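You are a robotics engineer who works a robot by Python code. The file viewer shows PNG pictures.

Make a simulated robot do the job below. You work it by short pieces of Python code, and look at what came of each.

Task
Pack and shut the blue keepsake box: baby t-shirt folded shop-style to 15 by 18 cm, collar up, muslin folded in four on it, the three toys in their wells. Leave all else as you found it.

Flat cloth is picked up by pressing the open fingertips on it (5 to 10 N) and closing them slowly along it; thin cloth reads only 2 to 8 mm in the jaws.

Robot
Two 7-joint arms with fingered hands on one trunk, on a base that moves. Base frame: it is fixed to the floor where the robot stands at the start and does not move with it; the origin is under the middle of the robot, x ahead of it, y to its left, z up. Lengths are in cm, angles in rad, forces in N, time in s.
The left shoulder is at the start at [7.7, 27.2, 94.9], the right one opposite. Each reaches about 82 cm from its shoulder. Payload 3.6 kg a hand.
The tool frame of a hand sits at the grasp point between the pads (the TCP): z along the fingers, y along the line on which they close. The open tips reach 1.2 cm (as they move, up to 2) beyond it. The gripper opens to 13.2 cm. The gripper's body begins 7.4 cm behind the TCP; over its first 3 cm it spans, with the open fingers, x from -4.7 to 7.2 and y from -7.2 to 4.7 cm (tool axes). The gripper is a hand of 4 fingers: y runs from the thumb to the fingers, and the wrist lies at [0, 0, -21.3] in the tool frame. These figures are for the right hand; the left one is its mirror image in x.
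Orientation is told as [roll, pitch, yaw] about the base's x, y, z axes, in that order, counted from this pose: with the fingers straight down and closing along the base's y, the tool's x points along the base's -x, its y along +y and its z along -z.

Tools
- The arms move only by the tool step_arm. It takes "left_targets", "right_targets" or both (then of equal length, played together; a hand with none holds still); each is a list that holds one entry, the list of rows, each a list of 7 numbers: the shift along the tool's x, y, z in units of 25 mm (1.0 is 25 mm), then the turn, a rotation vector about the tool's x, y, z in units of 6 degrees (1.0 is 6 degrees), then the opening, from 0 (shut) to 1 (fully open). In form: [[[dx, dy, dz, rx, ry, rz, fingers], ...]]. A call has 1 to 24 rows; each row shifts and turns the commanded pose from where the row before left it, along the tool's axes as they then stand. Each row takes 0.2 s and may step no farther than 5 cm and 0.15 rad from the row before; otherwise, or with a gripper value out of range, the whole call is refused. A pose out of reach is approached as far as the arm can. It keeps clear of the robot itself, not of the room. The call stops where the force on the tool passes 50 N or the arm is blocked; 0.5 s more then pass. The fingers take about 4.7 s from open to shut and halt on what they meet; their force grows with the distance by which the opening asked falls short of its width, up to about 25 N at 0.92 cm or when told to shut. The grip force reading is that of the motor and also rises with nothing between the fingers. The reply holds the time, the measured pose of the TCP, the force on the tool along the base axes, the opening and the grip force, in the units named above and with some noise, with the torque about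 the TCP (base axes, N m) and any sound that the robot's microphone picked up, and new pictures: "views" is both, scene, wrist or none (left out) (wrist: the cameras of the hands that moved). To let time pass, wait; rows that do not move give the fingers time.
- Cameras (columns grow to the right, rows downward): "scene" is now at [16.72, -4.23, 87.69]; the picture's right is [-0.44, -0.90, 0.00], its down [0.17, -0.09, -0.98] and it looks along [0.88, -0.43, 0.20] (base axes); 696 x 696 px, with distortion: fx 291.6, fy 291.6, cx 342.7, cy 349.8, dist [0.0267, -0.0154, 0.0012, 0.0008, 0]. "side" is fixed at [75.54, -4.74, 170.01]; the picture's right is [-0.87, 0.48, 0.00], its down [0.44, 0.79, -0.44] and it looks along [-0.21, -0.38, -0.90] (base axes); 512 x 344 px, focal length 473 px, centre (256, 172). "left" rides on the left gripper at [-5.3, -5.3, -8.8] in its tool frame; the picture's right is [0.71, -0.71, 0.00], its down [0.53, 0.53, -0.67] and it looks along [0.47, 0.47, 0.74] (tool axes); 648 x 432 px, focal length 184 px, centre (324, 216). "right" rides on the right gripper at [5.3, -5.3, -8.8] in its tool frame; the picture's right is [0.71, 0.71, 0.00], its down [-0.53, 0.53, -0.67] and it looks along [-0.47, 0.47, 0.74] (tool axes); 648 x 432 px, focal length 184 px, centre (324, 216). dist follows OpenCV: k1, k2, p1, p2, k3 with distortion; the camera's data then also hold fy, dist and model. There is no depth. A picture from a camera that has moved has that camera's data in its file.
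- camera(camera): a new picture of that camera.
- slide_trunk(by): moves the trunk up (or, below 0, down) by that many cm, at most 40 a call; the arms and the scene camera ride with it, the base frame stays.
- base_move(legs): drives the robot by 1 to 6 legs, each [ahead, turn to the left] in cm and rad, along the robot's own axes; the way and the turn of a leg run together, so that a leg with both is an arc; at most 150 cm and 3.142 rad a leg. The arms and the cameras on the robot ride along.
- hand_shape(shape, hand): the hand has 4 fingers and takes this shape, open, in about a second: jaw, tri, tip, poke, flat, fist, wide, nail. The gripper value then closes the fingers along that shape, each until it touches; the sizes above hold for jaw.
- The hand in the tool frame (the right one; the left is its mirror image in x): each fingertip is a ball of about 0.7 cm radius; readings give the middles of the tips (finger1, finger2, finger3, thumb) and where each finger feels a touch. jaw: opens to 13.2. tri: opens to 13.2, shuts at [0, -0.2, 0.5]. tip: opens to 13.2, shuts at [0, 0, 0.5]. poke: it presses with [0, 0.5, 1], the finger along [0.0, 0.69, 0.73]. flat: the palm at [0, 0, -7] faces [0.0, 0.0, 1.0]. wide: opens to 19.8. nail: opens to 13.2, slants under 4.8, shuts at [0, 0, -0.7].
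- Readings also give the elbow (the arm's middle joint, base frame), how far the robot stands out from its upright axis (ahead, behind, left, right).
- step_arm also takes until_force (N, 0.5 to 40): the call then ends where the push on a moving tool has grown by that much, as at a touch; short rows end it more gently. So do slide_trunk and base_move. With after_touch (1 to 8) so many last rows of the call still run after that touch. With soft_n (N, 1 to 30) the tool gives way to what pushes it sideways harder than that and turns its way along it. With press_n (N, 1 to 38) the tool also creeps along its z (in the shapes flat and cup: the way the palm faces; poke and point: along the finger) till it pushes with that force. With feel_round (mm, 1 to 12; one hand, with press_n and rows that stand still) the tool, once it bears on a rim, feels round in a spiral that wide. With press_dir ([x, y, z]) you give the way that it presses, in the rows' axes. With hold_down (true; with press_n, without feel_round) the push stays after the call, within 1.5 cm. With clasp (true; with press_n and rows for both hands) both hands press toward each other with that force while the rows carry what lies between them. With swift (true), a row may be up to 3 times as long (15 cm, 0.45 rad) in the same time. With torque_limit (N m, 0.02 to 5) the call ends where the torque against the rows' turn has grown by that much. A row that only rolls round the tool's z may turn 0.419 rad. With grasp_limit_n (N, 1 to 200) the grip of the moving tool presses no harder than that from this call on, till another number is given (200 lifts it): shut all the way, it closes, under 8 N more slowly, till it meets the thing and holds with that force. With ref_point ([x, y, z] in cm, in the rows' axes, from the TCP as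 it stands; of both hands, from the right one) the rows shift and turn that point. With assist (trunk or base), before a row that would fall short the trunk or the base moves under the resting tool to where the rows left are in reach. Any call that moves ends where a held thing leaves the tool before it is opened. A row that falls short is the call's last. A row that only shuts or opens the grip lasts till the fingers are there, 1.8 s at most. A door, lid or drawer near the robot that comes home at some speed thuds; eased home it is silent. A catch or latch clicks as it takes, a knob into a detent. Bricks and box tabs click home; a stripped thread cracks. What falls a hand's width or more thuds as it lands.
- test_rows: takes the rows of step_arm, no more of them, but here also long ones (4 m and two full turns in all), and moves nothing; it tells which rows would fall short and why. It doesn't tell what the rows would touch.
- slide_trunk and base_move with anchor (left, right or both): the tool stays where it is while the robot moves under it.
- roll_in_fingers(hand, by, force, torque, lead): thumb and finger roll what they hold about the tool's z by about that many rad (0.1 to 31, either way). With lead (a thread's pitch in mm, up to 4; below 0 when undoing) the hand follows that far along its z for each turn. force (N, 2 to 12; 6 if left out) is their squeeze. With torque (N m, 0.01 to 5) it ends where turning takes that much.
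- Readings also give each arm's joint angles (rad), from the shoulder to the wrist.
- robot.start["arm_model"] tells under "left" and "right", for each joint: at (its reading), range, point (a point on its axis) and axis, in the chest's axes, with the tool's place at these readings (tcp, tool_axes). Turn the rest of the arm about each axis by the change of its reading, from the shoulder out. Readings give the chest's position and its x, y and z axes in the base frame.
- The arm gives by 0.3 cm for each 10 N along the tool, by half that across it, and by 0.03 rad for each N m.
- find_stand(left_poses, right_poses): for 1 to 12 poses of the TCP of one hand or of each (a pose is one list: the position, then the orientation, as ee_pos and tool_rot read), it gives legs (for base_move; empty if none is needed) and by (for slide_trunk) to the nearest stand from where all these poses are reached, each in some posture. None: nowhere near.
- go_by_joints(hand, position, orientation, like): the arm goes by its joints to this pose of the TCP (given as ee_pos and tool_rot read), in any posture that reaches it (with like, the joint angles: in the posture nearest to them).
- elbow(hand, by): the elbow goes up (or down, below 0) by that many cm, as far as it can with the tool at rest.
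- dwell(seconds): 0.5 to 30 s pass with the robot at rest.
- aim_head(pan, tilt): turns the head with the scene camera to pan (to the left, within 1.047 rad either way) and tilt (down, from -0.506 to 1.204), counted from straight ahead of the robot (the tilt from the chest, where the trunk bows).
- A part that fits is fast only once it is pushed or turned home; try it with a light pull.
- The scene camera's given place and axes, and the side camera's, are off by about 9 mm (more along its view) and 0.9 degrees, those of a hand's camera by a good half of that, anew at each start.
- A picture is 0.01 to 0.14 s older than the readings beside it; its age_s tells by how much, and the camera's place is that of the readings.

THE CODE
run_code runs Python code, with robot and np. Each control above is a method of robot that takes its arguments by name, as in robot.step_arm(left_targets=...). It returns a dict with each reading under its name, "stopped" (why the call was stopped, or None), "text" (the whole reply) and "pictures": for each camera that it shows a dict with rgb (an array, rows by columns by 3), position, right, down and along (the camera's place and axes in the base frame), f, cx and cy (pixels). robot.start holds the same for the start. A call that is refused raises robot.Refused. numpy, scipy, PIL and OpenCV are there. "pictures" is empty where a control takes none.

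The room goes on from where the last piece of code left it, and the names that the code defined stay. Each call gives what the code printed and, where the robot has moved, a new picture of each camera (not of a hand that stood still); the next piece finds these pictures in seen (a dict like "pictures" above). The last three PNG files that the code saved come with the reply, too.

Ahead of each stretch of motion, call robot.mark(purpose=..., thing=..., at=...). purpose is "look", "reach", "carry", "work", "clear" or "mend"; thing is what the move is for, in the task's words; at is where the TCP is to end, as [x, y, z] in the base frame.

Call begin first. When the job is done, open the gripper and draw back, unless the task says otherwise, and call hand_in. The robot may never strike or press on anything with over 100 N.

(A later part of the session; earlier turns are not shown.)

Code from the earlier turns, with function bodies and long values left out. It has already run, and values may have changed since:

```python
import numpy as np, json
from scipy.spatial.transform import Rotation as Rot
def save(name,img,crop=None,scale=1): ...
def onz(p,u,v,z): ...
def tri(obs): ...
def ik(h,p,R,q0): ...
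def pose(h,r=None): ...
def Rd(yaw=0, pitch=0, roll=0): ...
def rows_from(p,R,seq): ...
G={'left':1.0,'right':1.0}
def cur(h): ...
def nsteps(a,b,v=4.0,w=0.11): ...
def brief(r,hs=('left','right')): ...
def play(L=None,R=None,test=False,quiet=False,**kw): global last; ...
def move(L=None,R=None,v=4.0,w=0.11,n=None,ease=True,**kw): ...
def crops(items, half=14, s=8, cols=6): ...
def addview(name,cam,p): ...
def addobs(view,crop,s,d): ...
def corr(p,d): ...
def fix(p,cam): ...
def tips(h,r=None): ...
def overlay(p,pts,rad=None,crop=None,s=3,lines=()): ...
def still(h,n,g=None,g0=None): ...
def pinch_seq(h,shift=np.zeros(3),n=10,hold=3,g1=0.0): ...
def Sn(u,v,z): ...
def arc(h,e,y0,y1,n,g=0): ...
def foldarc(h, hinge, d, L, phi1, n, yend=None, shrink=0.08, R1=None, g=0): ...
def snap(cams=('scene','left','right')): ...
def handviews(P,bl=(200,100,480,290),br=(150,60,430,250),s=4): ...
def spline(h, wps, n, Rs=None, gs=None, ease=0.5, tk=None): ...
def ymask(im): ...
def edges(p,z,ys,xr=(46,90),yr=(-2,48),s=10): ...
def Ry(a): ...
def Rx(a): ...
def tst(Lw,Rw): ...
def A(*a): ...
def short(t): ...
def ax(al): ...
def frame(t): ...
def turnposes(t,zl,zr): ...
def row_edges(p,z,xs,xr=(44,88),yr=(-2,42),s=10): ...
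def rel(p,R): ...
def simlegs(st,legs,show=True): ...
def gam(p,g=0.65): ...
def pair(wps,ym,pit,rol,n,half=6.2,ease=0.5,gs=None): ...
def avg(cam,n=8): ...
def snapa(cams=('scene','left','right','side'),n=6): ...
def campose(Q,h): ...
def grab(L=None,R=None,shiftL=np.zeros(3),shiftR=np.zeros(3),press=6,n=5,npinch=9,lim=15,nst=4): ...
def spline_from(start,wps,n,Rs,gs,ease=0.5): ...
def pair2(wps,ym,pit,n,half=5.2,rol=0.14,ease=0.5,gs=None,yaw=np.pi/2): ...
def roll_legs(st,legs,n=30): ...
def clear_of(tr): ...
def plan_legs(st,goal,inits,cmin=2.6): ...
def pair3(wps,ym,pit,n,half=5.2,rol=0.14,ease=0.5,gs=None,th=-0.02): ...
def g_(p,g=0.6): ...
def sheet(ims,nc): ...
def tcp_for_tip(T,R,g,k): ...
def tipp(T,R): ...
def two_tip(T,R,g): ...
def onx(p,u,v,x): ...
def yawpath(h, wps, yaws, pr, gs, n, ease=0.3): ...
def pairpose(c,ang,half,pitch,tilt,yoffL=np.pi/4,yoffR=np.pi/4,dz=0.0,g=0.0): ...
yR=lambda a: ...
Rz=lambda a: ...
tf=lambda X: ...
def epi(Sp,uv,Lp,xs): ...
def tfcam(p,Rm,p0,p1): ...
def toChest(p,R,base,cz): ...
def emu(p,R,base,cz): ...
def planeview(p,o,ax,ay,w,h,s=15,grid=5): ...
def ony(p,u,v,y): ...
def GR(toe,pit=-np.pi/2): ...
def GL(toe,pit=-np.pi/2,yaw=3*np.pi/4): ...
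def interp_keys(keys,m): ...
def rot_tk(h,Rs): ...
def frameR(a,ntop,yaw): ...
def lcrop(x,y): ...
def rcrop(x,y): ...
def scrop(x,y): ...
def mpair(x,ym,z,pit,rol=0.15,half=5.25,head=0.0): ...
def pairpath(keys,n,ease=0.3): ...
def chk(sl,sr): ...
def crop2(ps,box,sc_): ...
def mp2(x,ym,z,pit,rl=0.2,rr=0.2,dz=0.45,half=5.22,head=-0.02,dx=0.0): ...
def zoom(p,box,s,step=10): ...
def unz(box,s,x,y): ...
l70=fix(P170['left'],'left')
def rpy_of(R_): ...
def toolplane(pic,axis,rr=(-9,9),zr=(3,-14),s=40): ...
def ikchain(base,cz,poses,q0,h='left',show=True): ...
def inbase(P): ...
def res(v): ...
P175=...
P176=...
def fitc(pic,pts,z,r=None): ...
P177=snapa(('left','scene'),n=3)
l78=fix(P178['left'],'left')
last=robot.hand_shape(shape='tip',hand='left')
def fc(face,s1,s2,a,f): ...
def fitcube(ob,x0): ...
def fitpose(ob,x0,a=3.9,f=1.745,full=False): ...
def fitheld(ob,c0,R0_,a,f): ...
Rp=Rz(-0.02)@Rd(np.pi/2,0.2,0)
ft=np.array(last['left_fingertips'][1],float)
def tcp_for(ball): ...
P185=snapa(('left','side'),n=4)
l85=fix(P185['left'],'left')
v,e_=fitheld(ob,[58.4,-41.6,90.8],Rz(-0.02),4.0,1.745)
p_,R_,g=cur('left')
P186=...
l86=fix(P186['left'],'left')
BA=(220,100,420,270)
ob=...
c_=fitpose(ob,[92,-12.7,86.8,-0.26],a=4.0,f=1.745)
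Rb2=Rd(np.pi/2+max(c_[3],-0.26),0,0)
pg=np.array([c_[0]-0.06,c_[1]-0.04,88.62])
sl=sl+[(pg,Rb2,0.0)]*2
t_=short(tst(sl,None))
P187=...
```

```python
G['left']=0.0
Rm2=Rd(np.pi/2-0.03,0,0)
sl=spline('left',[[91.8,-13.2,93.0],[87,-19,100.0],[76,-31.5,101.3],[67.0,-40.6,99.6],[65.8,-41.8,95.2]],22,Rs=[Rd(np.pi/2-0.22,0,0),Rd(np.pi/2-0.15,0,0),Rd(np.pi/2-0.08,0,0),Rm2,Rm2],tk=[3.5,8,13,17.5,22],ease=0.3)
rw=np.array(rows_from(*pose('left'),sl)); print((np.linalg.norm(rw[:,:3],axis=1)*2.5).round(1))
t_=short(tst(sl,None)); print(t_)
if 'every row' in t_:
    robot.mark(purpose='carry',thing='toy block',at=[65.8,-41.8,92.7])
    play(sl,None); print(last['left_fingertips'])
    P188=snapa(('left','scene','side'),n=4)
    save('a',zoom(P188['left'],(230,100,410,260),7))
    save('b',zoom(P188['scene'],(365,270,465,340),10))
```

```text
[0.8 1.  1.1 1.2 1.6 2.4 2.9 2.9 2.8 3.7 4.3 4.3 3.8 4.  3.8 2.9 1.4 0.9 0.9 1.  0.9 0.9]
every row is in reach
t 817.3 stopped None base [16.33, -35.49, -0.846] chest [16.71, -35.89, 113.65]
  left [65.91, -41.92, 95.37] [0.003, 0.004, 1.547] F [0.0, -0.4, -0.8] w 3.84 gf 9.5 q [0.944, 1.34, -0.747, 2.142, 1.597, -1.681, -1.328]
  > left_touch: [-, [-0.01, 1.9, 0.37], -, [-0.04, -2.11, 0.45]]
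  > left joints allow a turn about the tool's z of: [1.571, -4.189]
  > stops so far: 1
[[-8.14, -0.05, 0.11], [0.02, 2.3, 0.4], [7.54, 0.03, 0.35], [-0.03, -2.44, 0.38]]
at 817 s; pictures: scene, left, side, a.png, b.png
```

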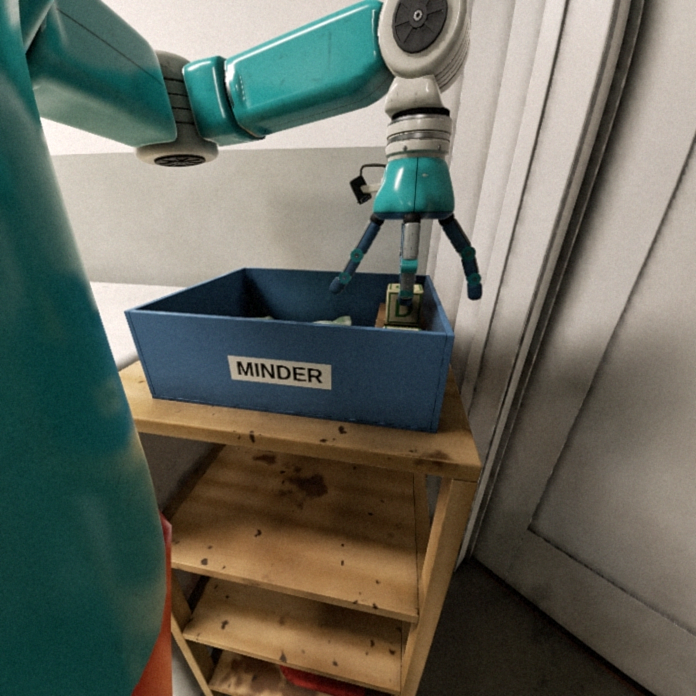

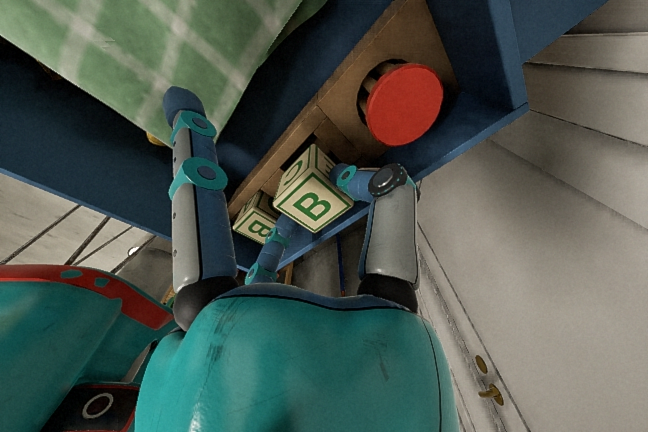

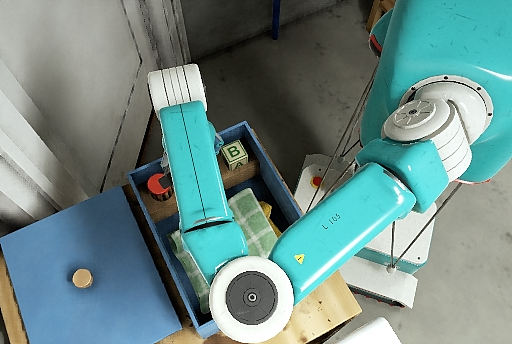

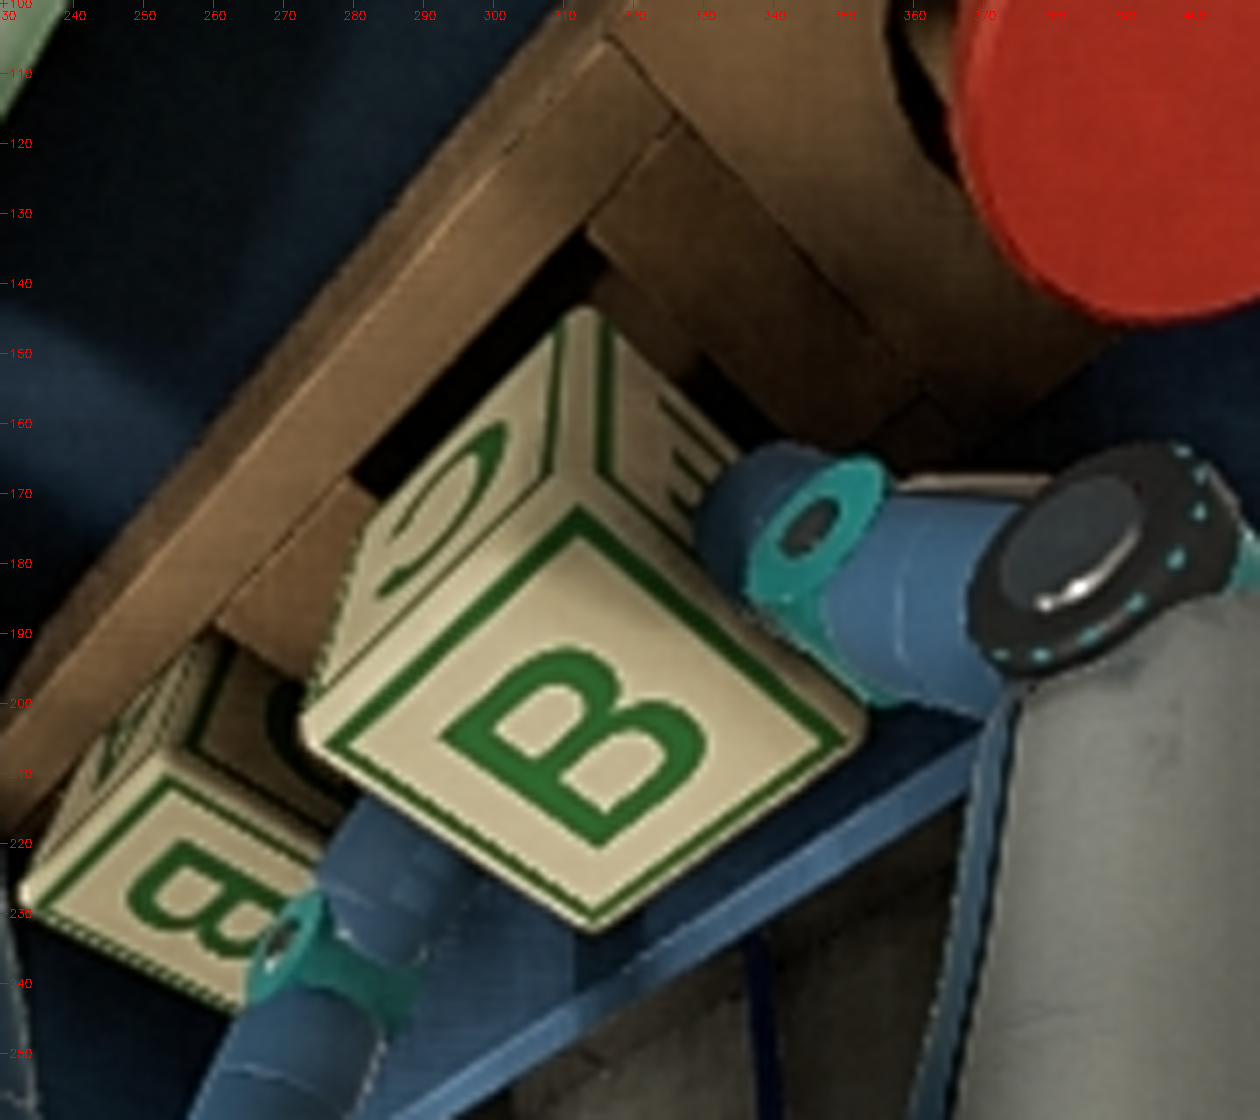

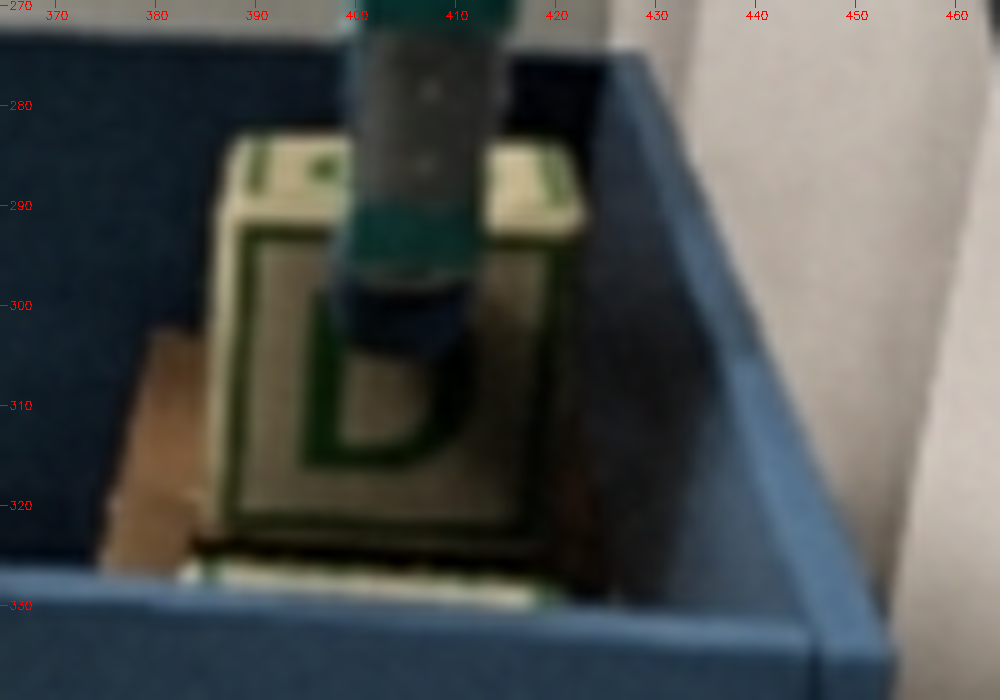

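```python
l88=fix(P188['left'],'left'); s88=fix(P188['scene'],'scene'); BA=(230,100,410,260); BB=(365,270,465,340)
p_,R_=pose('left')
ob=[(l88,unz(BA,7,*q),k) for q,k in [((577,503),('T',1,1)),((321,744),('T',-1,1)),((592,921),('T',-1,-1)),((848,741),('T',1,-1)),((552,474),('+y',1,1)),((565,318),('+y',1,-1)),((594,471),('+x',1,1)),((600,314),('+x',1,-1)),((307,700),('+y',-1,1))]]
v,e_=fitheld(ob,[65.9,-41.9,93.6],Rz(-0.03),4.0,1.745); print(np.array2string(v,precision=3),round(e_,2),'tool',(R_.T@(v[:3]-p_)).round(2))
Rm=Rot.from_rotvec(v[3:6]).as_matrix()@Rz(-0.03); print('bottom centre',(v[:3]+Rm@[0,0,-2]).round(2))
print(np.array([onz(l88,*unz(BA,7,*q),90.05) for q in [(585,229),(349,472),(213,617),(683,117),(790,440)]]).round(2))
print('scene frame',[onx(s88,*unz(BB,10,*q),63.9).round(2) for q in [(240,226),(575,236),(222,528),(545,540)]])
```

```text
[ 65.95  -41.847  93.554  -0.003   0.031   0.003] 0.49 tool [-0.08 -0.04  1.82]
bottom centre [ 65.89 -41.85  91.55]
[[ 67.99 -39.79  90.05]
 [ 63.69 -39.6   90.05]
 [ 60.55 -39.51  90.05]
 [ 69.55 -39.78  90.05]
 [ 67.88 -43.31  90.05]]
scene frame [array([ 63.9 , -40.55,  95.33]), array([ 63.9 , -44.14,  95.38]), array([ 63.9 , -40.62,  91.79]), array([ 63.9 , -44.25,  91.87])]
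at 817 s; pictures: none, as the robot has not moved
```

```python
Rm2=Rd(np.pi/2-0.028,-0.022,0)
sl=spline('left',[[65.72,-41.82,94.4],[65.72,-41.82,92.55]],8,Rs=[Rm2,Rm2],tk=[2.5,8],ease=0.2)
play(sl,None,until_force=2.5)
P189=snapa(('left',),n=4)
save('a',zoom(P189['left'],(230,100,410,260),7))
```

```text
t 819.0 stopped stopped in row 6 (left hand): the force on the tool changed by as much as was asked; the commanded pose now lies on the row's line, as far along as the tool got base [16.33, -35.48, -0.846] chest [16.7, -35.89, 113.7]
  left [65.81, -41.78, 93.86] [-0.019, -0.002, 1.537] F [-0.3, -0.4, 0.4] w 3.84 gf 10.0 q [0.934, 1.339, -0.789, 2.162, 1.545, -1.651, -1.319]
  > left_touch: [-, [0.03, 1.87, 0.46], -, [0.02, -2.16, 0.43]]
  > left joints allow a turn about the tool's z of: [1.571, -4.363]
  > stops so far: 1
  > stopped in row 6 (left hand): the force on the tool changed by as much as was asked; the commanded pose now lies on the row's line, as far along as the tool got
at 819 s; pictures: scene, left, side, a.png
```

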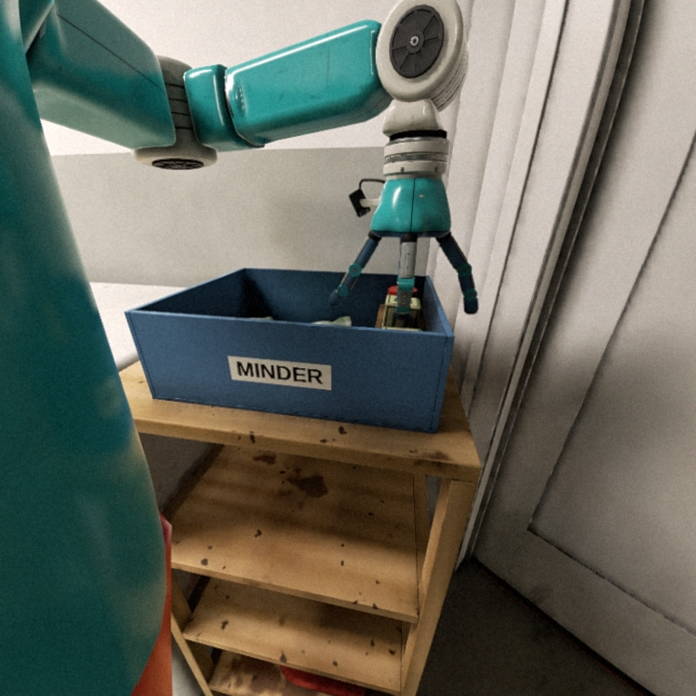

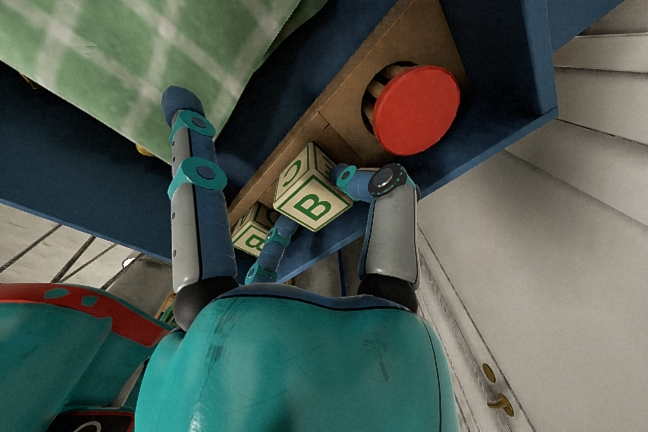

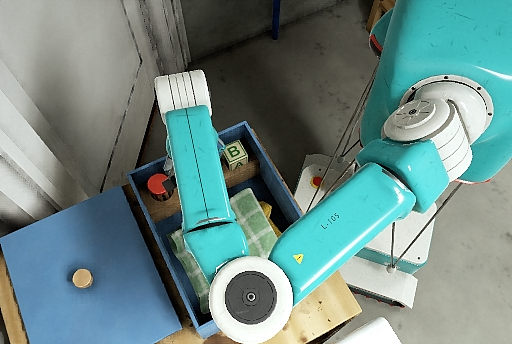

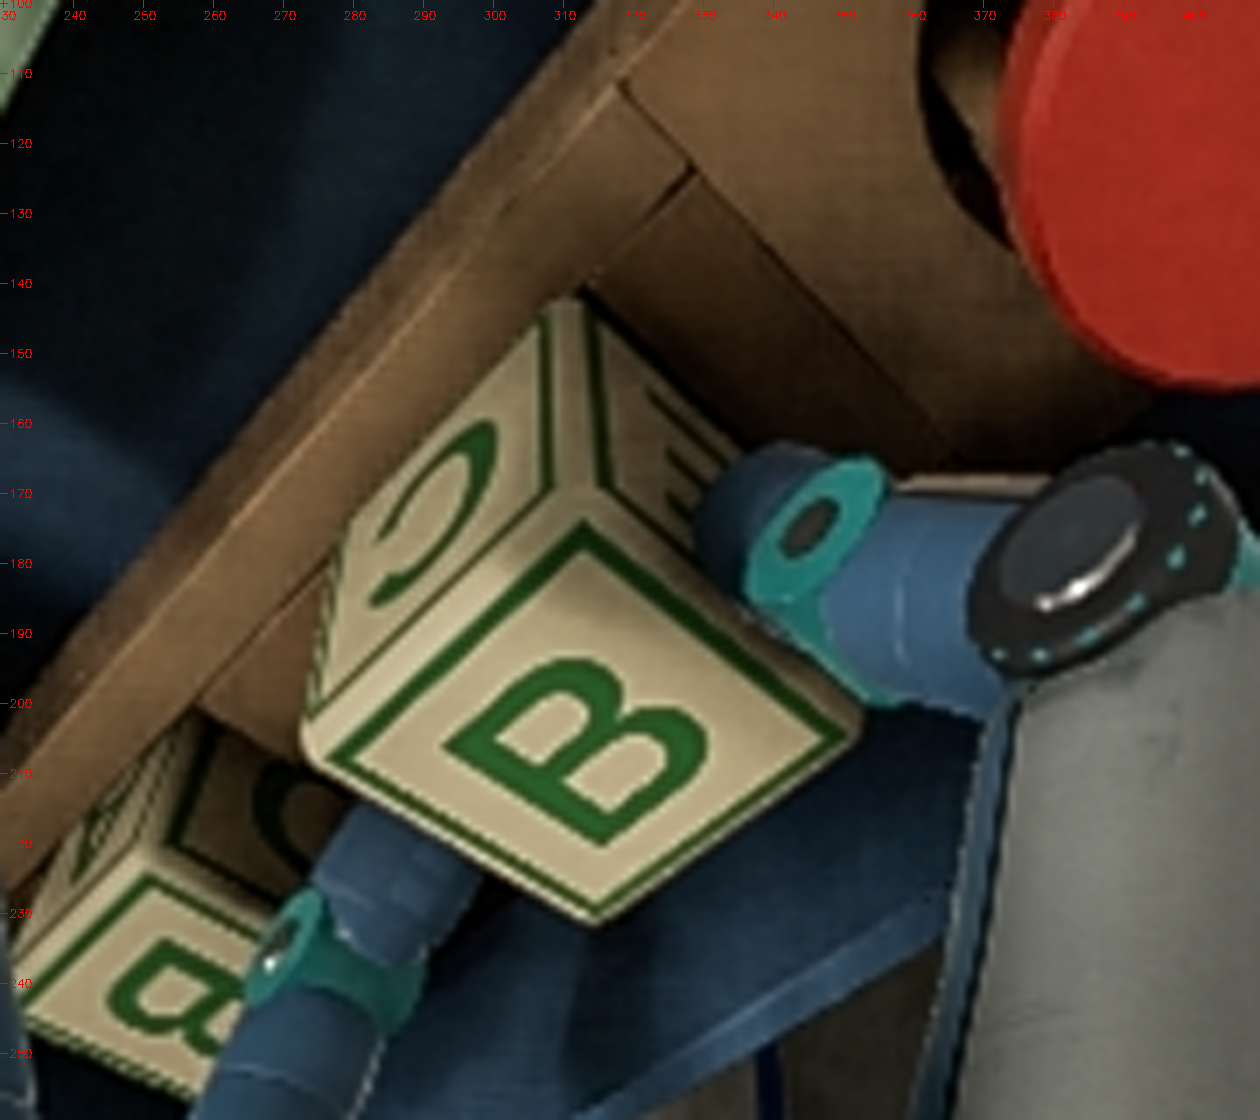

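```python
l89=fix(P189['left'],'left'); p_,R_=pose('left')
ob=[(l89,unz(BA,7,*q),k) for q,k in [((583,520),('T',1,1)),((325,759),('T',-1,1)),((595,916),('T',-1,-1)),((849,736),('T',1,-1)),((553,488),('+y',1,1)),((547,305),('+y',1,-1)),((600,487),('+x',1,1)),((583,303),('+x',1,-1)),((310,720),('+y',-1,1))]]
v,e_=fitheld(ob,[65.9,-41.9,92.0],Rz(-0.03),4.0,1.745); print(np.array2string(v,precision=3),round(e_,2),'tool',(R_.T@(v[:3]-p_)).round(2))
Rm=Rot.from_rotvec(v[3:6]).as_matrix()@Rz(-0.03)
for c in ([2,2,-2],[-2,2,-2],[2,-2,-2],[-2,-2,-2]): print(c,(v[:3]+Rm@np.array(c)).round(2))
print(np.array([onz(l89,*unz(BA,7,*q),90.05) for q in [(583,286),(325,568),(197,707),(692,168)]]).round(2))
```

```text
[ 65.876 -41.605  92.098   0.089   0.001  -0.004] 0.36 tool [-0.17 -0.03  1.76]
[2, 2, -2] [ 67.94 -39.5   90.28]
[-2, 2, -2] [ 63.94 -39.37  90.29]
[2, -2, -2] [ 67.81 -43.49  89.92]
[-2, -2, -2] [ 63.81 -43.35  89.94]
[[ 67.92 -39.75  90.05]
 [ 63.27 -39.68  90.05]
 [ 60.37 -39.63  90.05]
 [ 69.5  -39.78  90.05]]
at 819 s; pictures: none, as the robot has not moved
```

```python
bc=v[:3]+Rm@np.array([0,0,-2.0]); off=p_-bc; print(bc.round(2))
def hold_at(b_,r_):
    Q=Rot.from_euler('x',r_).as_matrix(); return (np.array(b_)+Q@off,Q@R_,0.0)
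seq=[hold_at(bc+[-0.05,-0.2,0.12],0),hold_at([65.75,-41.86,bc[2]+0.1],-0.01),hold_at([65.75,-41.87,90.0],-0.02),hold_at([65.75,-41.86,89.75],-0.04),hold_at([65.75,-41.85,89.45],-0.06),hold_at([65.75,-41.84,89.15],-0.075),hold_at([65.75,-41.83,88.85],-0.085),hold_at([65.75,-41.83,88.7],-0.085)]
robot.mark(purpose='mend',thing='toy block',at=[float(x) for x in seq[-1][0]])
play(seq,None,until_force=3.0)
P190=snapa(('left',),n=4)
save('a',zoom(P190['left'],(230,100,410,260),7))
```

```text
[ 65.87 -41.43  90.11]
t 821.0 stopped None base [16.33, -35.49, -0.846] chest [16.68, -35.87, 113.7]
  left [65.63, -41.87, 92.54] [-0.026, 0.086, 1.54] F [-0.6, -0.4, 2.5] w 3.84 gf 10.2 q [0.853, 1.381, -0.764, 2.211, 1.492, -1.531, -1.325]
  > left_touch: [-, [-0.05, 1.89, 0.46], -, [0.02, -2.05, 0.46]]
  > left joints allow a turn about the tool's z of: [1.571, -4.363]
  > stops so far: 1
at 821 s; pictures: scene, left, side, a.png
```

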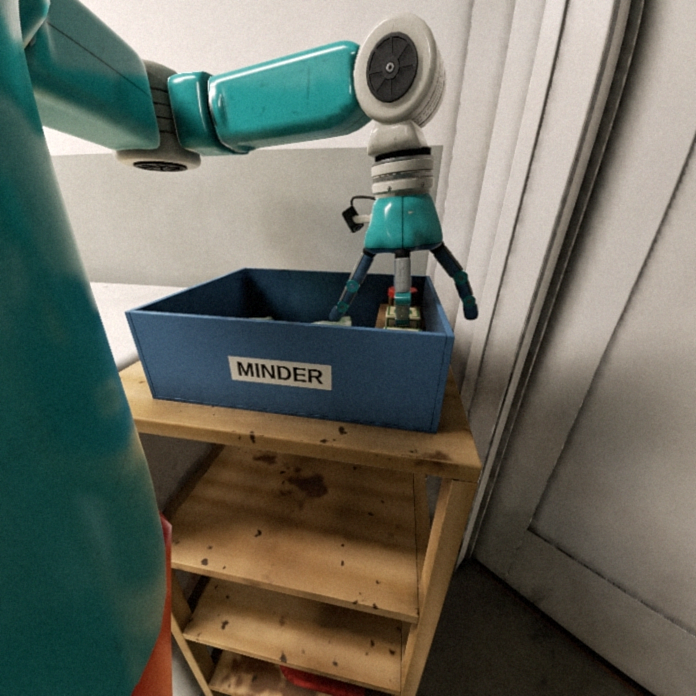

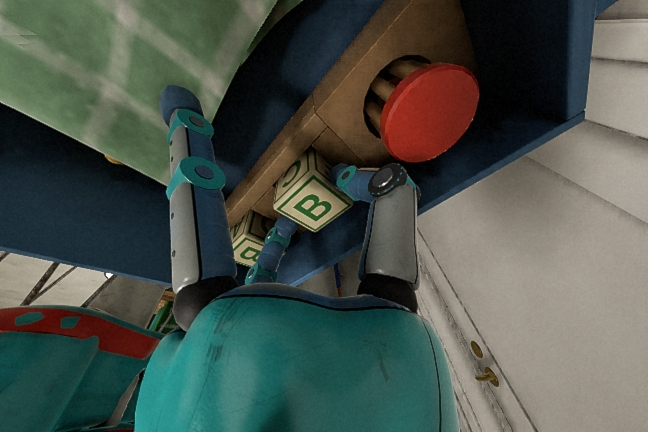

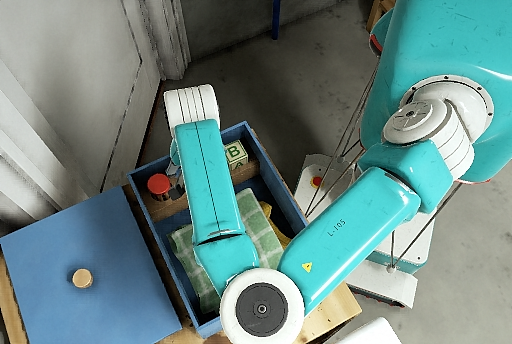

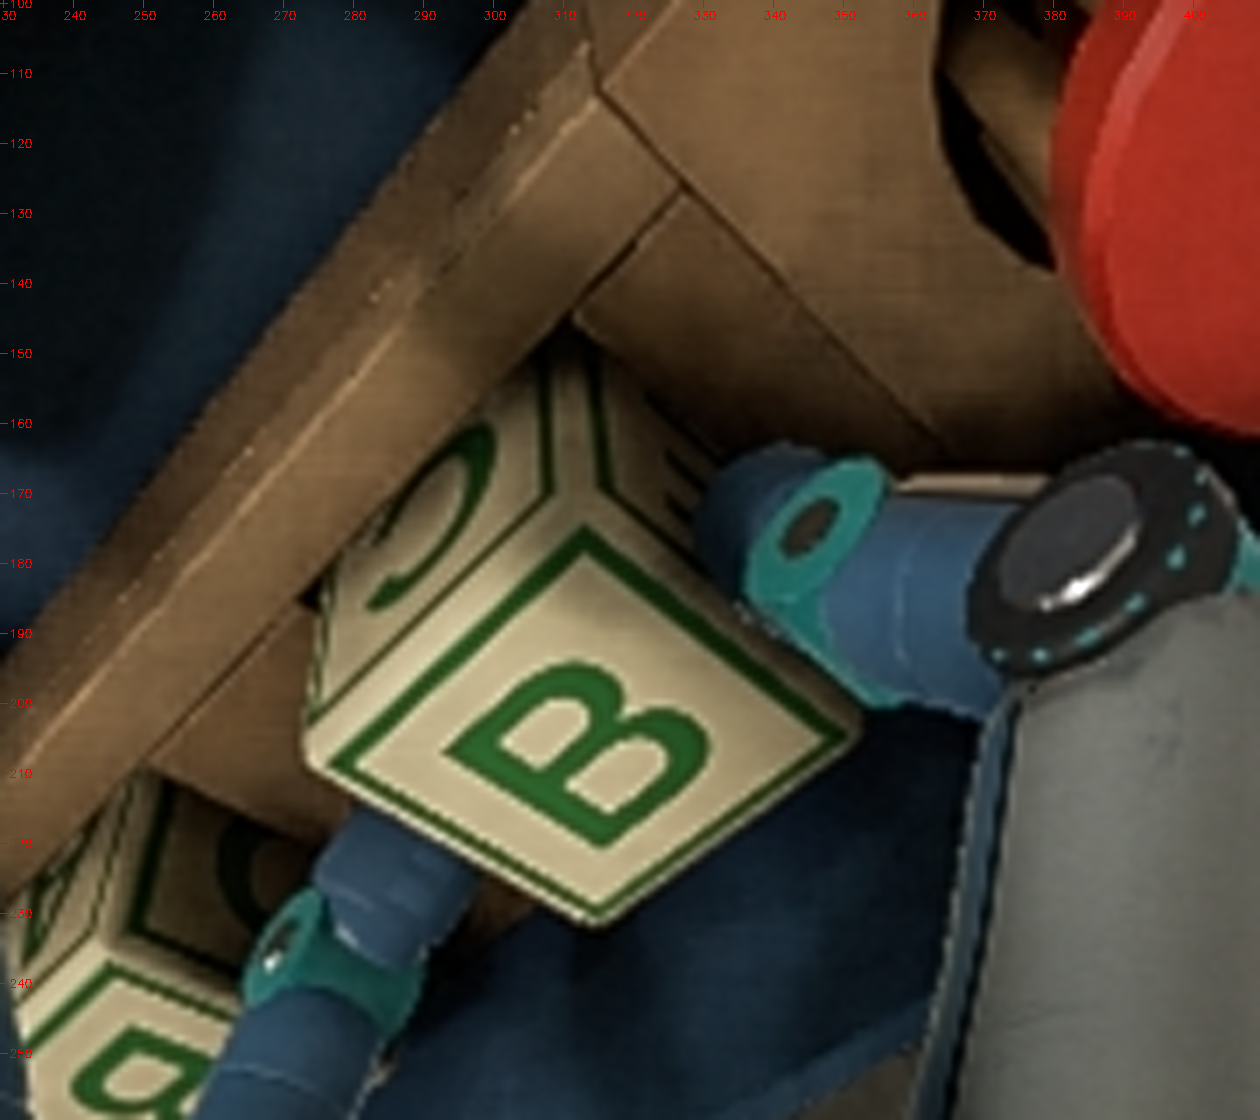

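```python
robot.mark(purpose='clear',thing='toy block',at=[68,-39.5,99.5])
p_,R_,_=cur('left')
play([(p_,R_,0.335),(p_+[0,0,0.05],R_,0.35),(p_+[0,0,0.4],R_,0.355),(p_+[0,0,1.5],R_,0.36),(p_+[0.1,0.2,3.4],R_,0.4),(p_+[0.7,0.9,5.5],R_,0.45),(p_+[2.2,2.2,7.0],R_,0.5)],None)
P191=snapa(('left','side','scene'),n=4)
robot.mark(purpose='reach',thing='lid of the keepsake box',at=[92,-35,88.5])
last=robot.hand_shape(shape='jaw',hand='left'); G['left']=1.0
P192=snapa(('left',),n=4)
save('a',zoom(P191['left'],(200,60,440,260),5))
save('b',zoom(P186['side'],(0,170,200,344),6))
save('c',zoom(P186['left'],(300,70,648,310),4,20))
```

```text
t 823.3 stopped None base [16.33, -35.49, -0.846] chest [16.7, -35.87, 113.7]
  left [67.87, -39.57, 99.5] [-0.025, 0.084, 1.539] F [0.1, -0.3, -0.7] w 6.64 gf 0.0 q [0.916, 1.52, -0.648, 2.169, 1.696, -1.604, -1.435]
  > left joints allow a turn about the tool's z of: [1.571, -4.363]
  > stops so far: 1
at 824 s; pictures: scene, left, side, a.png, b.png, c.png
```

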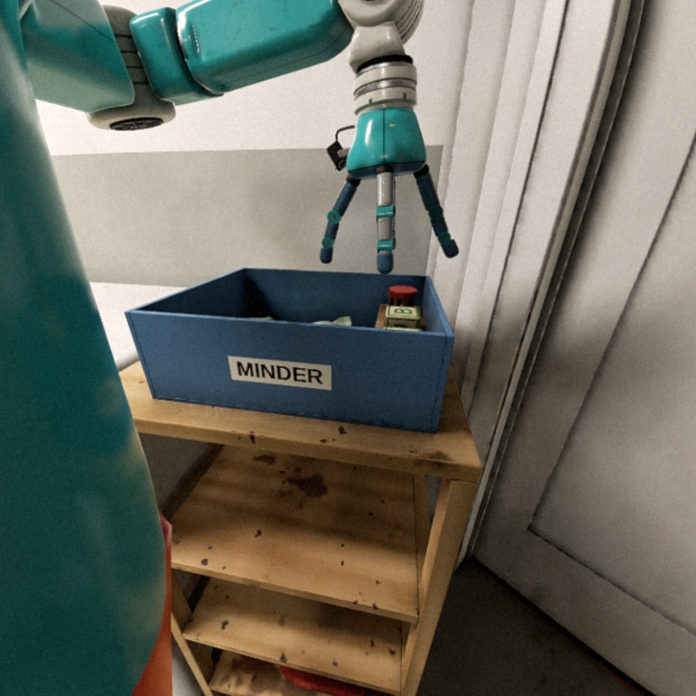

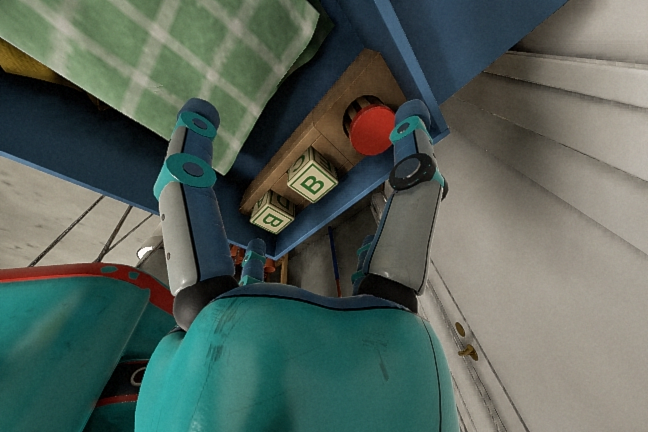

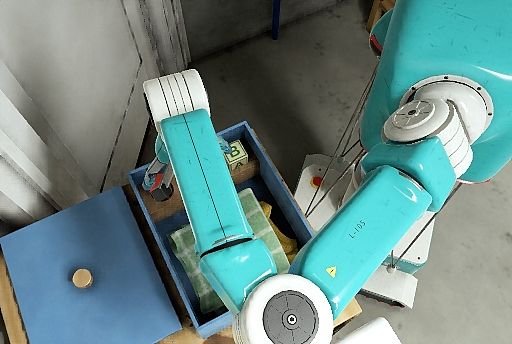

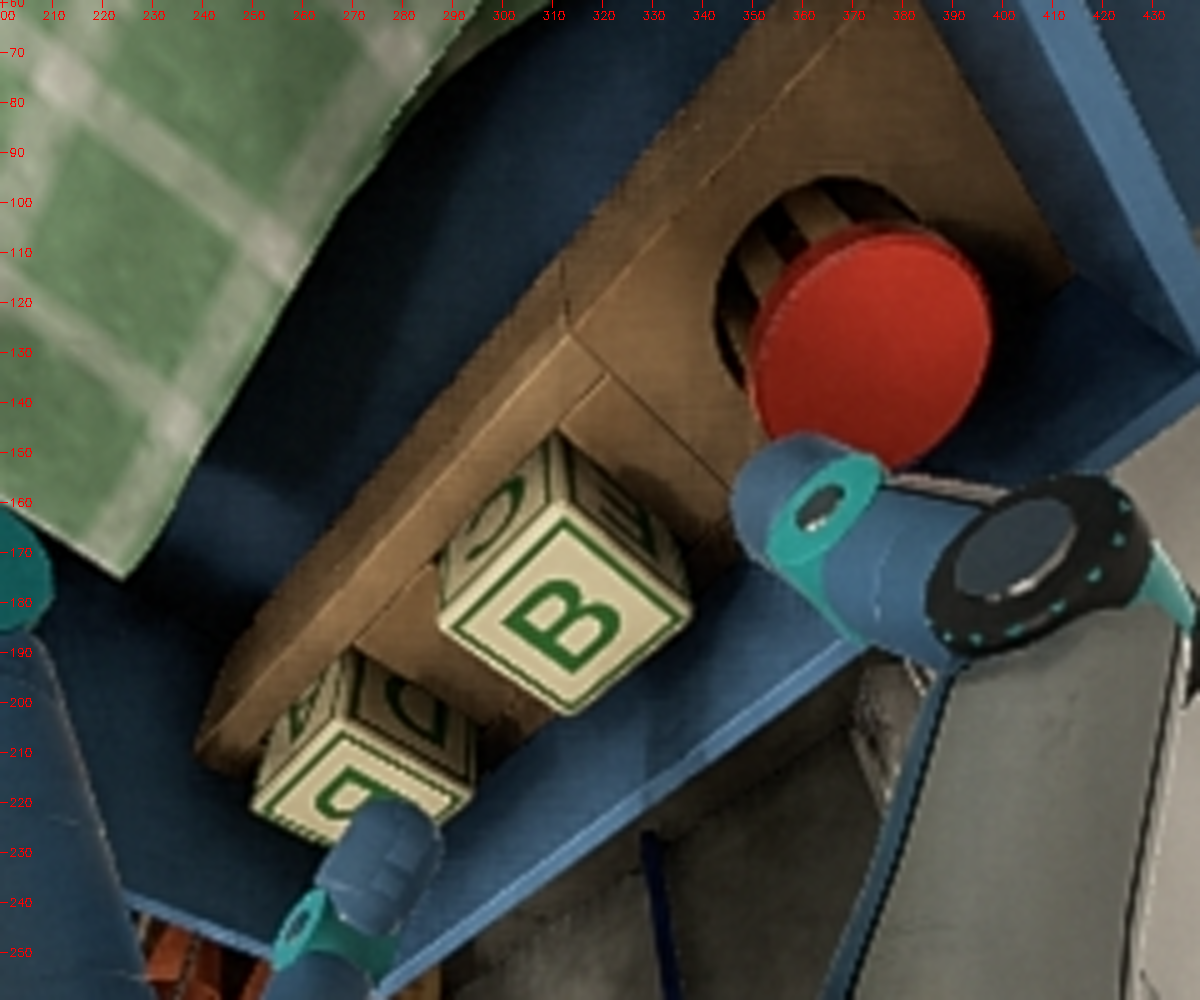

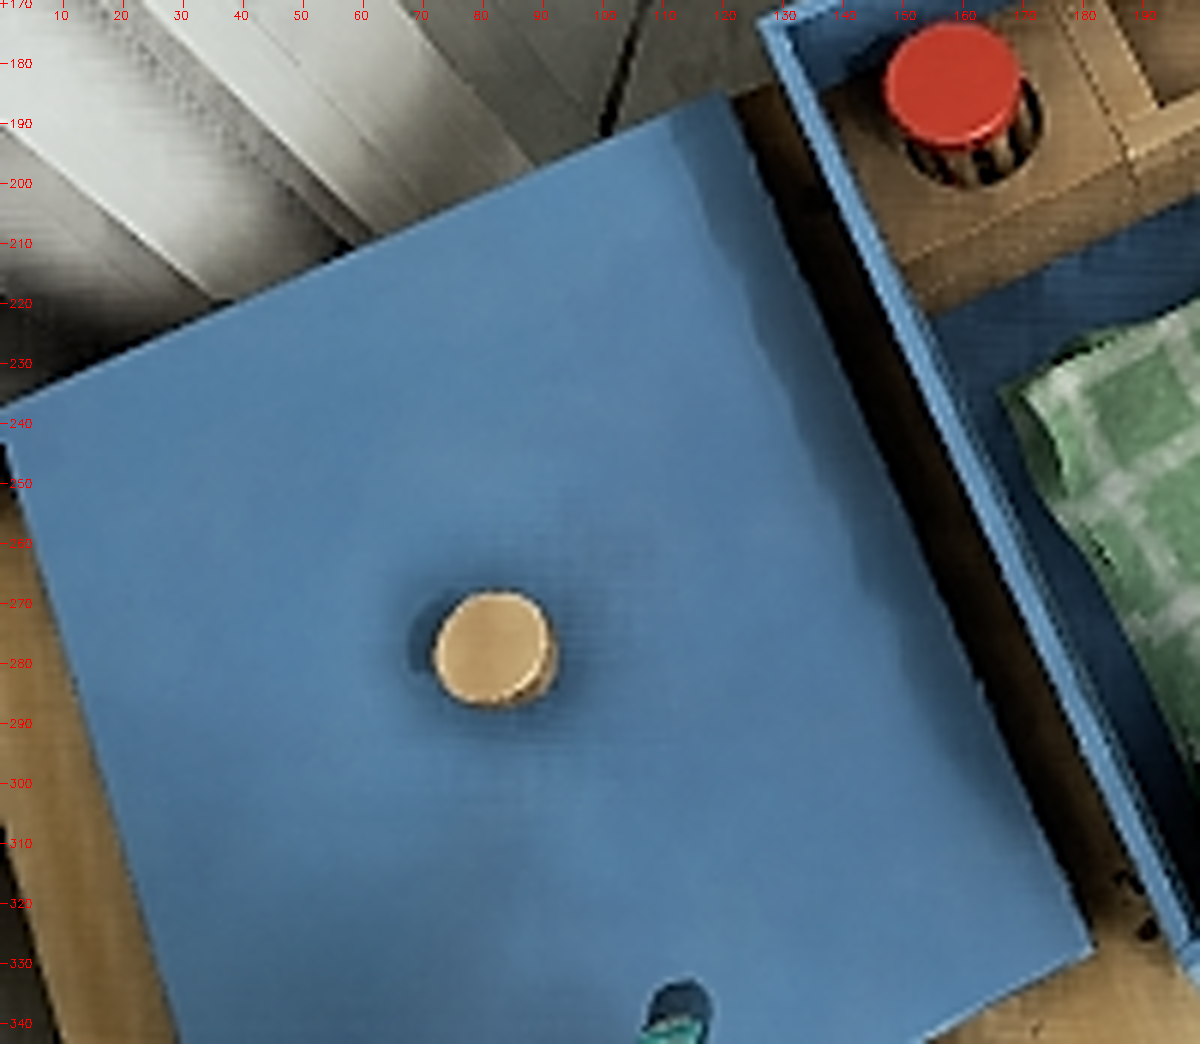

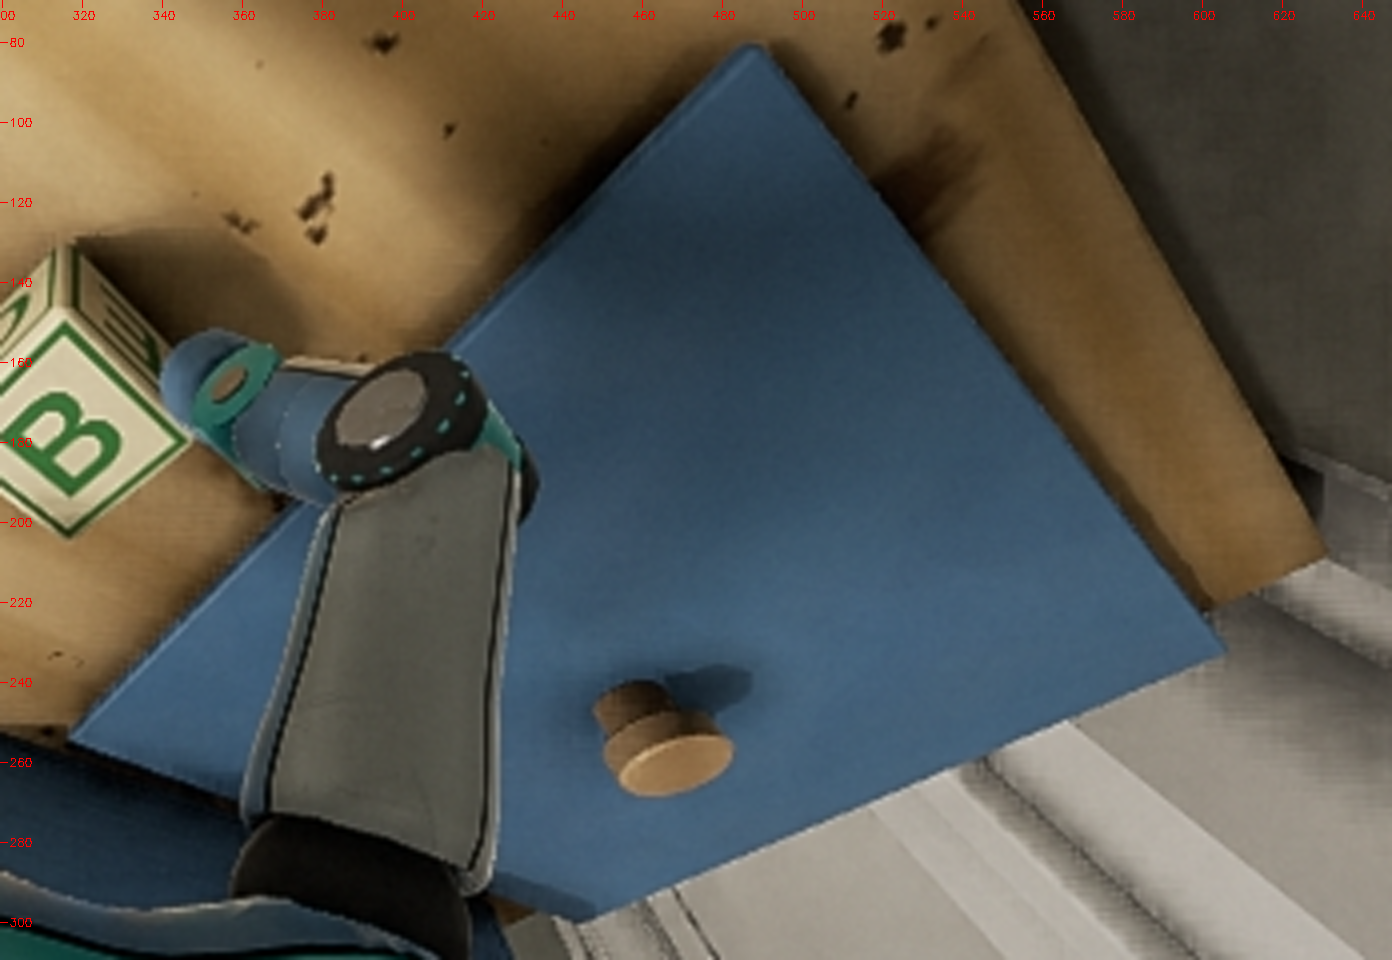

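```python
d86=fix(P186['side'],'side'); l87=fix(P187['left'],'left'); l77=fix(P177['left'],'left')
BS=(0,170,200,344); BL=(300,70,648,310)
NL=tri([(d86,*unz(BS,6,1095,950)),(l86,*unz(BL,4,68,738)),(l70,316,141)]); print('near-left',NL)
NR=tri([(d86,*unz(BS,6,725,92)),(l86,*unz(BL,4,582,922))]); print('near-right',NR)
FR=tri([(d86,*unz(BS,6,-8,412)),(l86,*unz(BL,4,1227,652))]); print('far-right',FR)
print('knob',tri([(d86,*unz(BS,6,491,645)),(l86,*unz(BL,4,675,764)),(l78,506,86)]))
for z in (85.9,86.2,86.5):
    C=np.array([onz(l86,*unz(BL,4,*q),z) for q in [(68,738),(757,45),(1227,652),(582,922)]]); E=np.roll(C,-1,0)-C
    print(z,C[:,:2].round(2).tolist(),C.mean(0).round(2),np.linalg.norm(E,axis=1).round(2),np.arctan2(E[:,1],E[:,0]).round(3))
    C=np.array([onz(d86,*unz(BS,6,*q),z) for q in [(1095,950),(725,92),(-8,412)]]); E=np.roll(C,-1,0)-C
    print('  side',C[:,:2].round(2).tolist(),np.linalg.norm(E,axis=1).round(2),np.arctan2(E[:,1],E[:,0]).round(3))
save('a',zoom(P176['left'],(490,0,620,90),9))
save('b',zoom(P187['left'],(440,240,530,310),12))
save('c',zoom(P175['left'],(130,190,460,260),4,20))
```

```text
near-left (array([ 80.53, -19.37,  86.47]), [0.28, 0.15, 0.15])
near-right (array([ 79.78, -49.28,  86.07]), [0.21, 0.21])
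far-right (array([103.22, -50.22,  85.75]), [0.41, 0.41])
knob (array([ 91.87, -34.47,  88.99]), [0.5, 0.18, 0.35])
85.9 [[79.78, -19.6], [103.75, -20.15], [102.77, -49.47], [79.48, -49.45]] [ 91.45 -34.66  85.9 ] [23.97 29.34 23.29 29.85] [-0.02 -1.6   3.14  1.56]
  side [[80.76, -19.67], [79.96, -49.52], [103.61, -50.24]] [29.86 23.66 38.16] [-1.6  -0.03  2.21]
86.2 [[80.14, -19.4], [103.66, -19.94], [102.7, -48.71], [79.85, -48.69]] [ 91.59 -34.19  86.2 ] [23.52 28.79 22.85 29.29] [-0.02 -1.6   3.14  1.56]
  side [[80.75, -19.62], [79.95, -49.36], [103.51, -50.07]] [29.75 23.58 38.02] [-1.6  -0.03  2.21]
86.5 [[80.51, -19.21], [103.58, -19.74], [102.64, -47.96], [80.22, -47.94]] [ 91.74 -33.71  86.5 ] [23.07 28.24 22.42 28.73] [-0.02 -1.6   3.14  1.56]
  side [[80.73, -19.56], [79.93, -49.2], [103.41, -49.91]] [29.65 23.49 37.89] [-1.6  -0.03  2.21]
at 824 s; pictures: a.png, b.png, c.png
```

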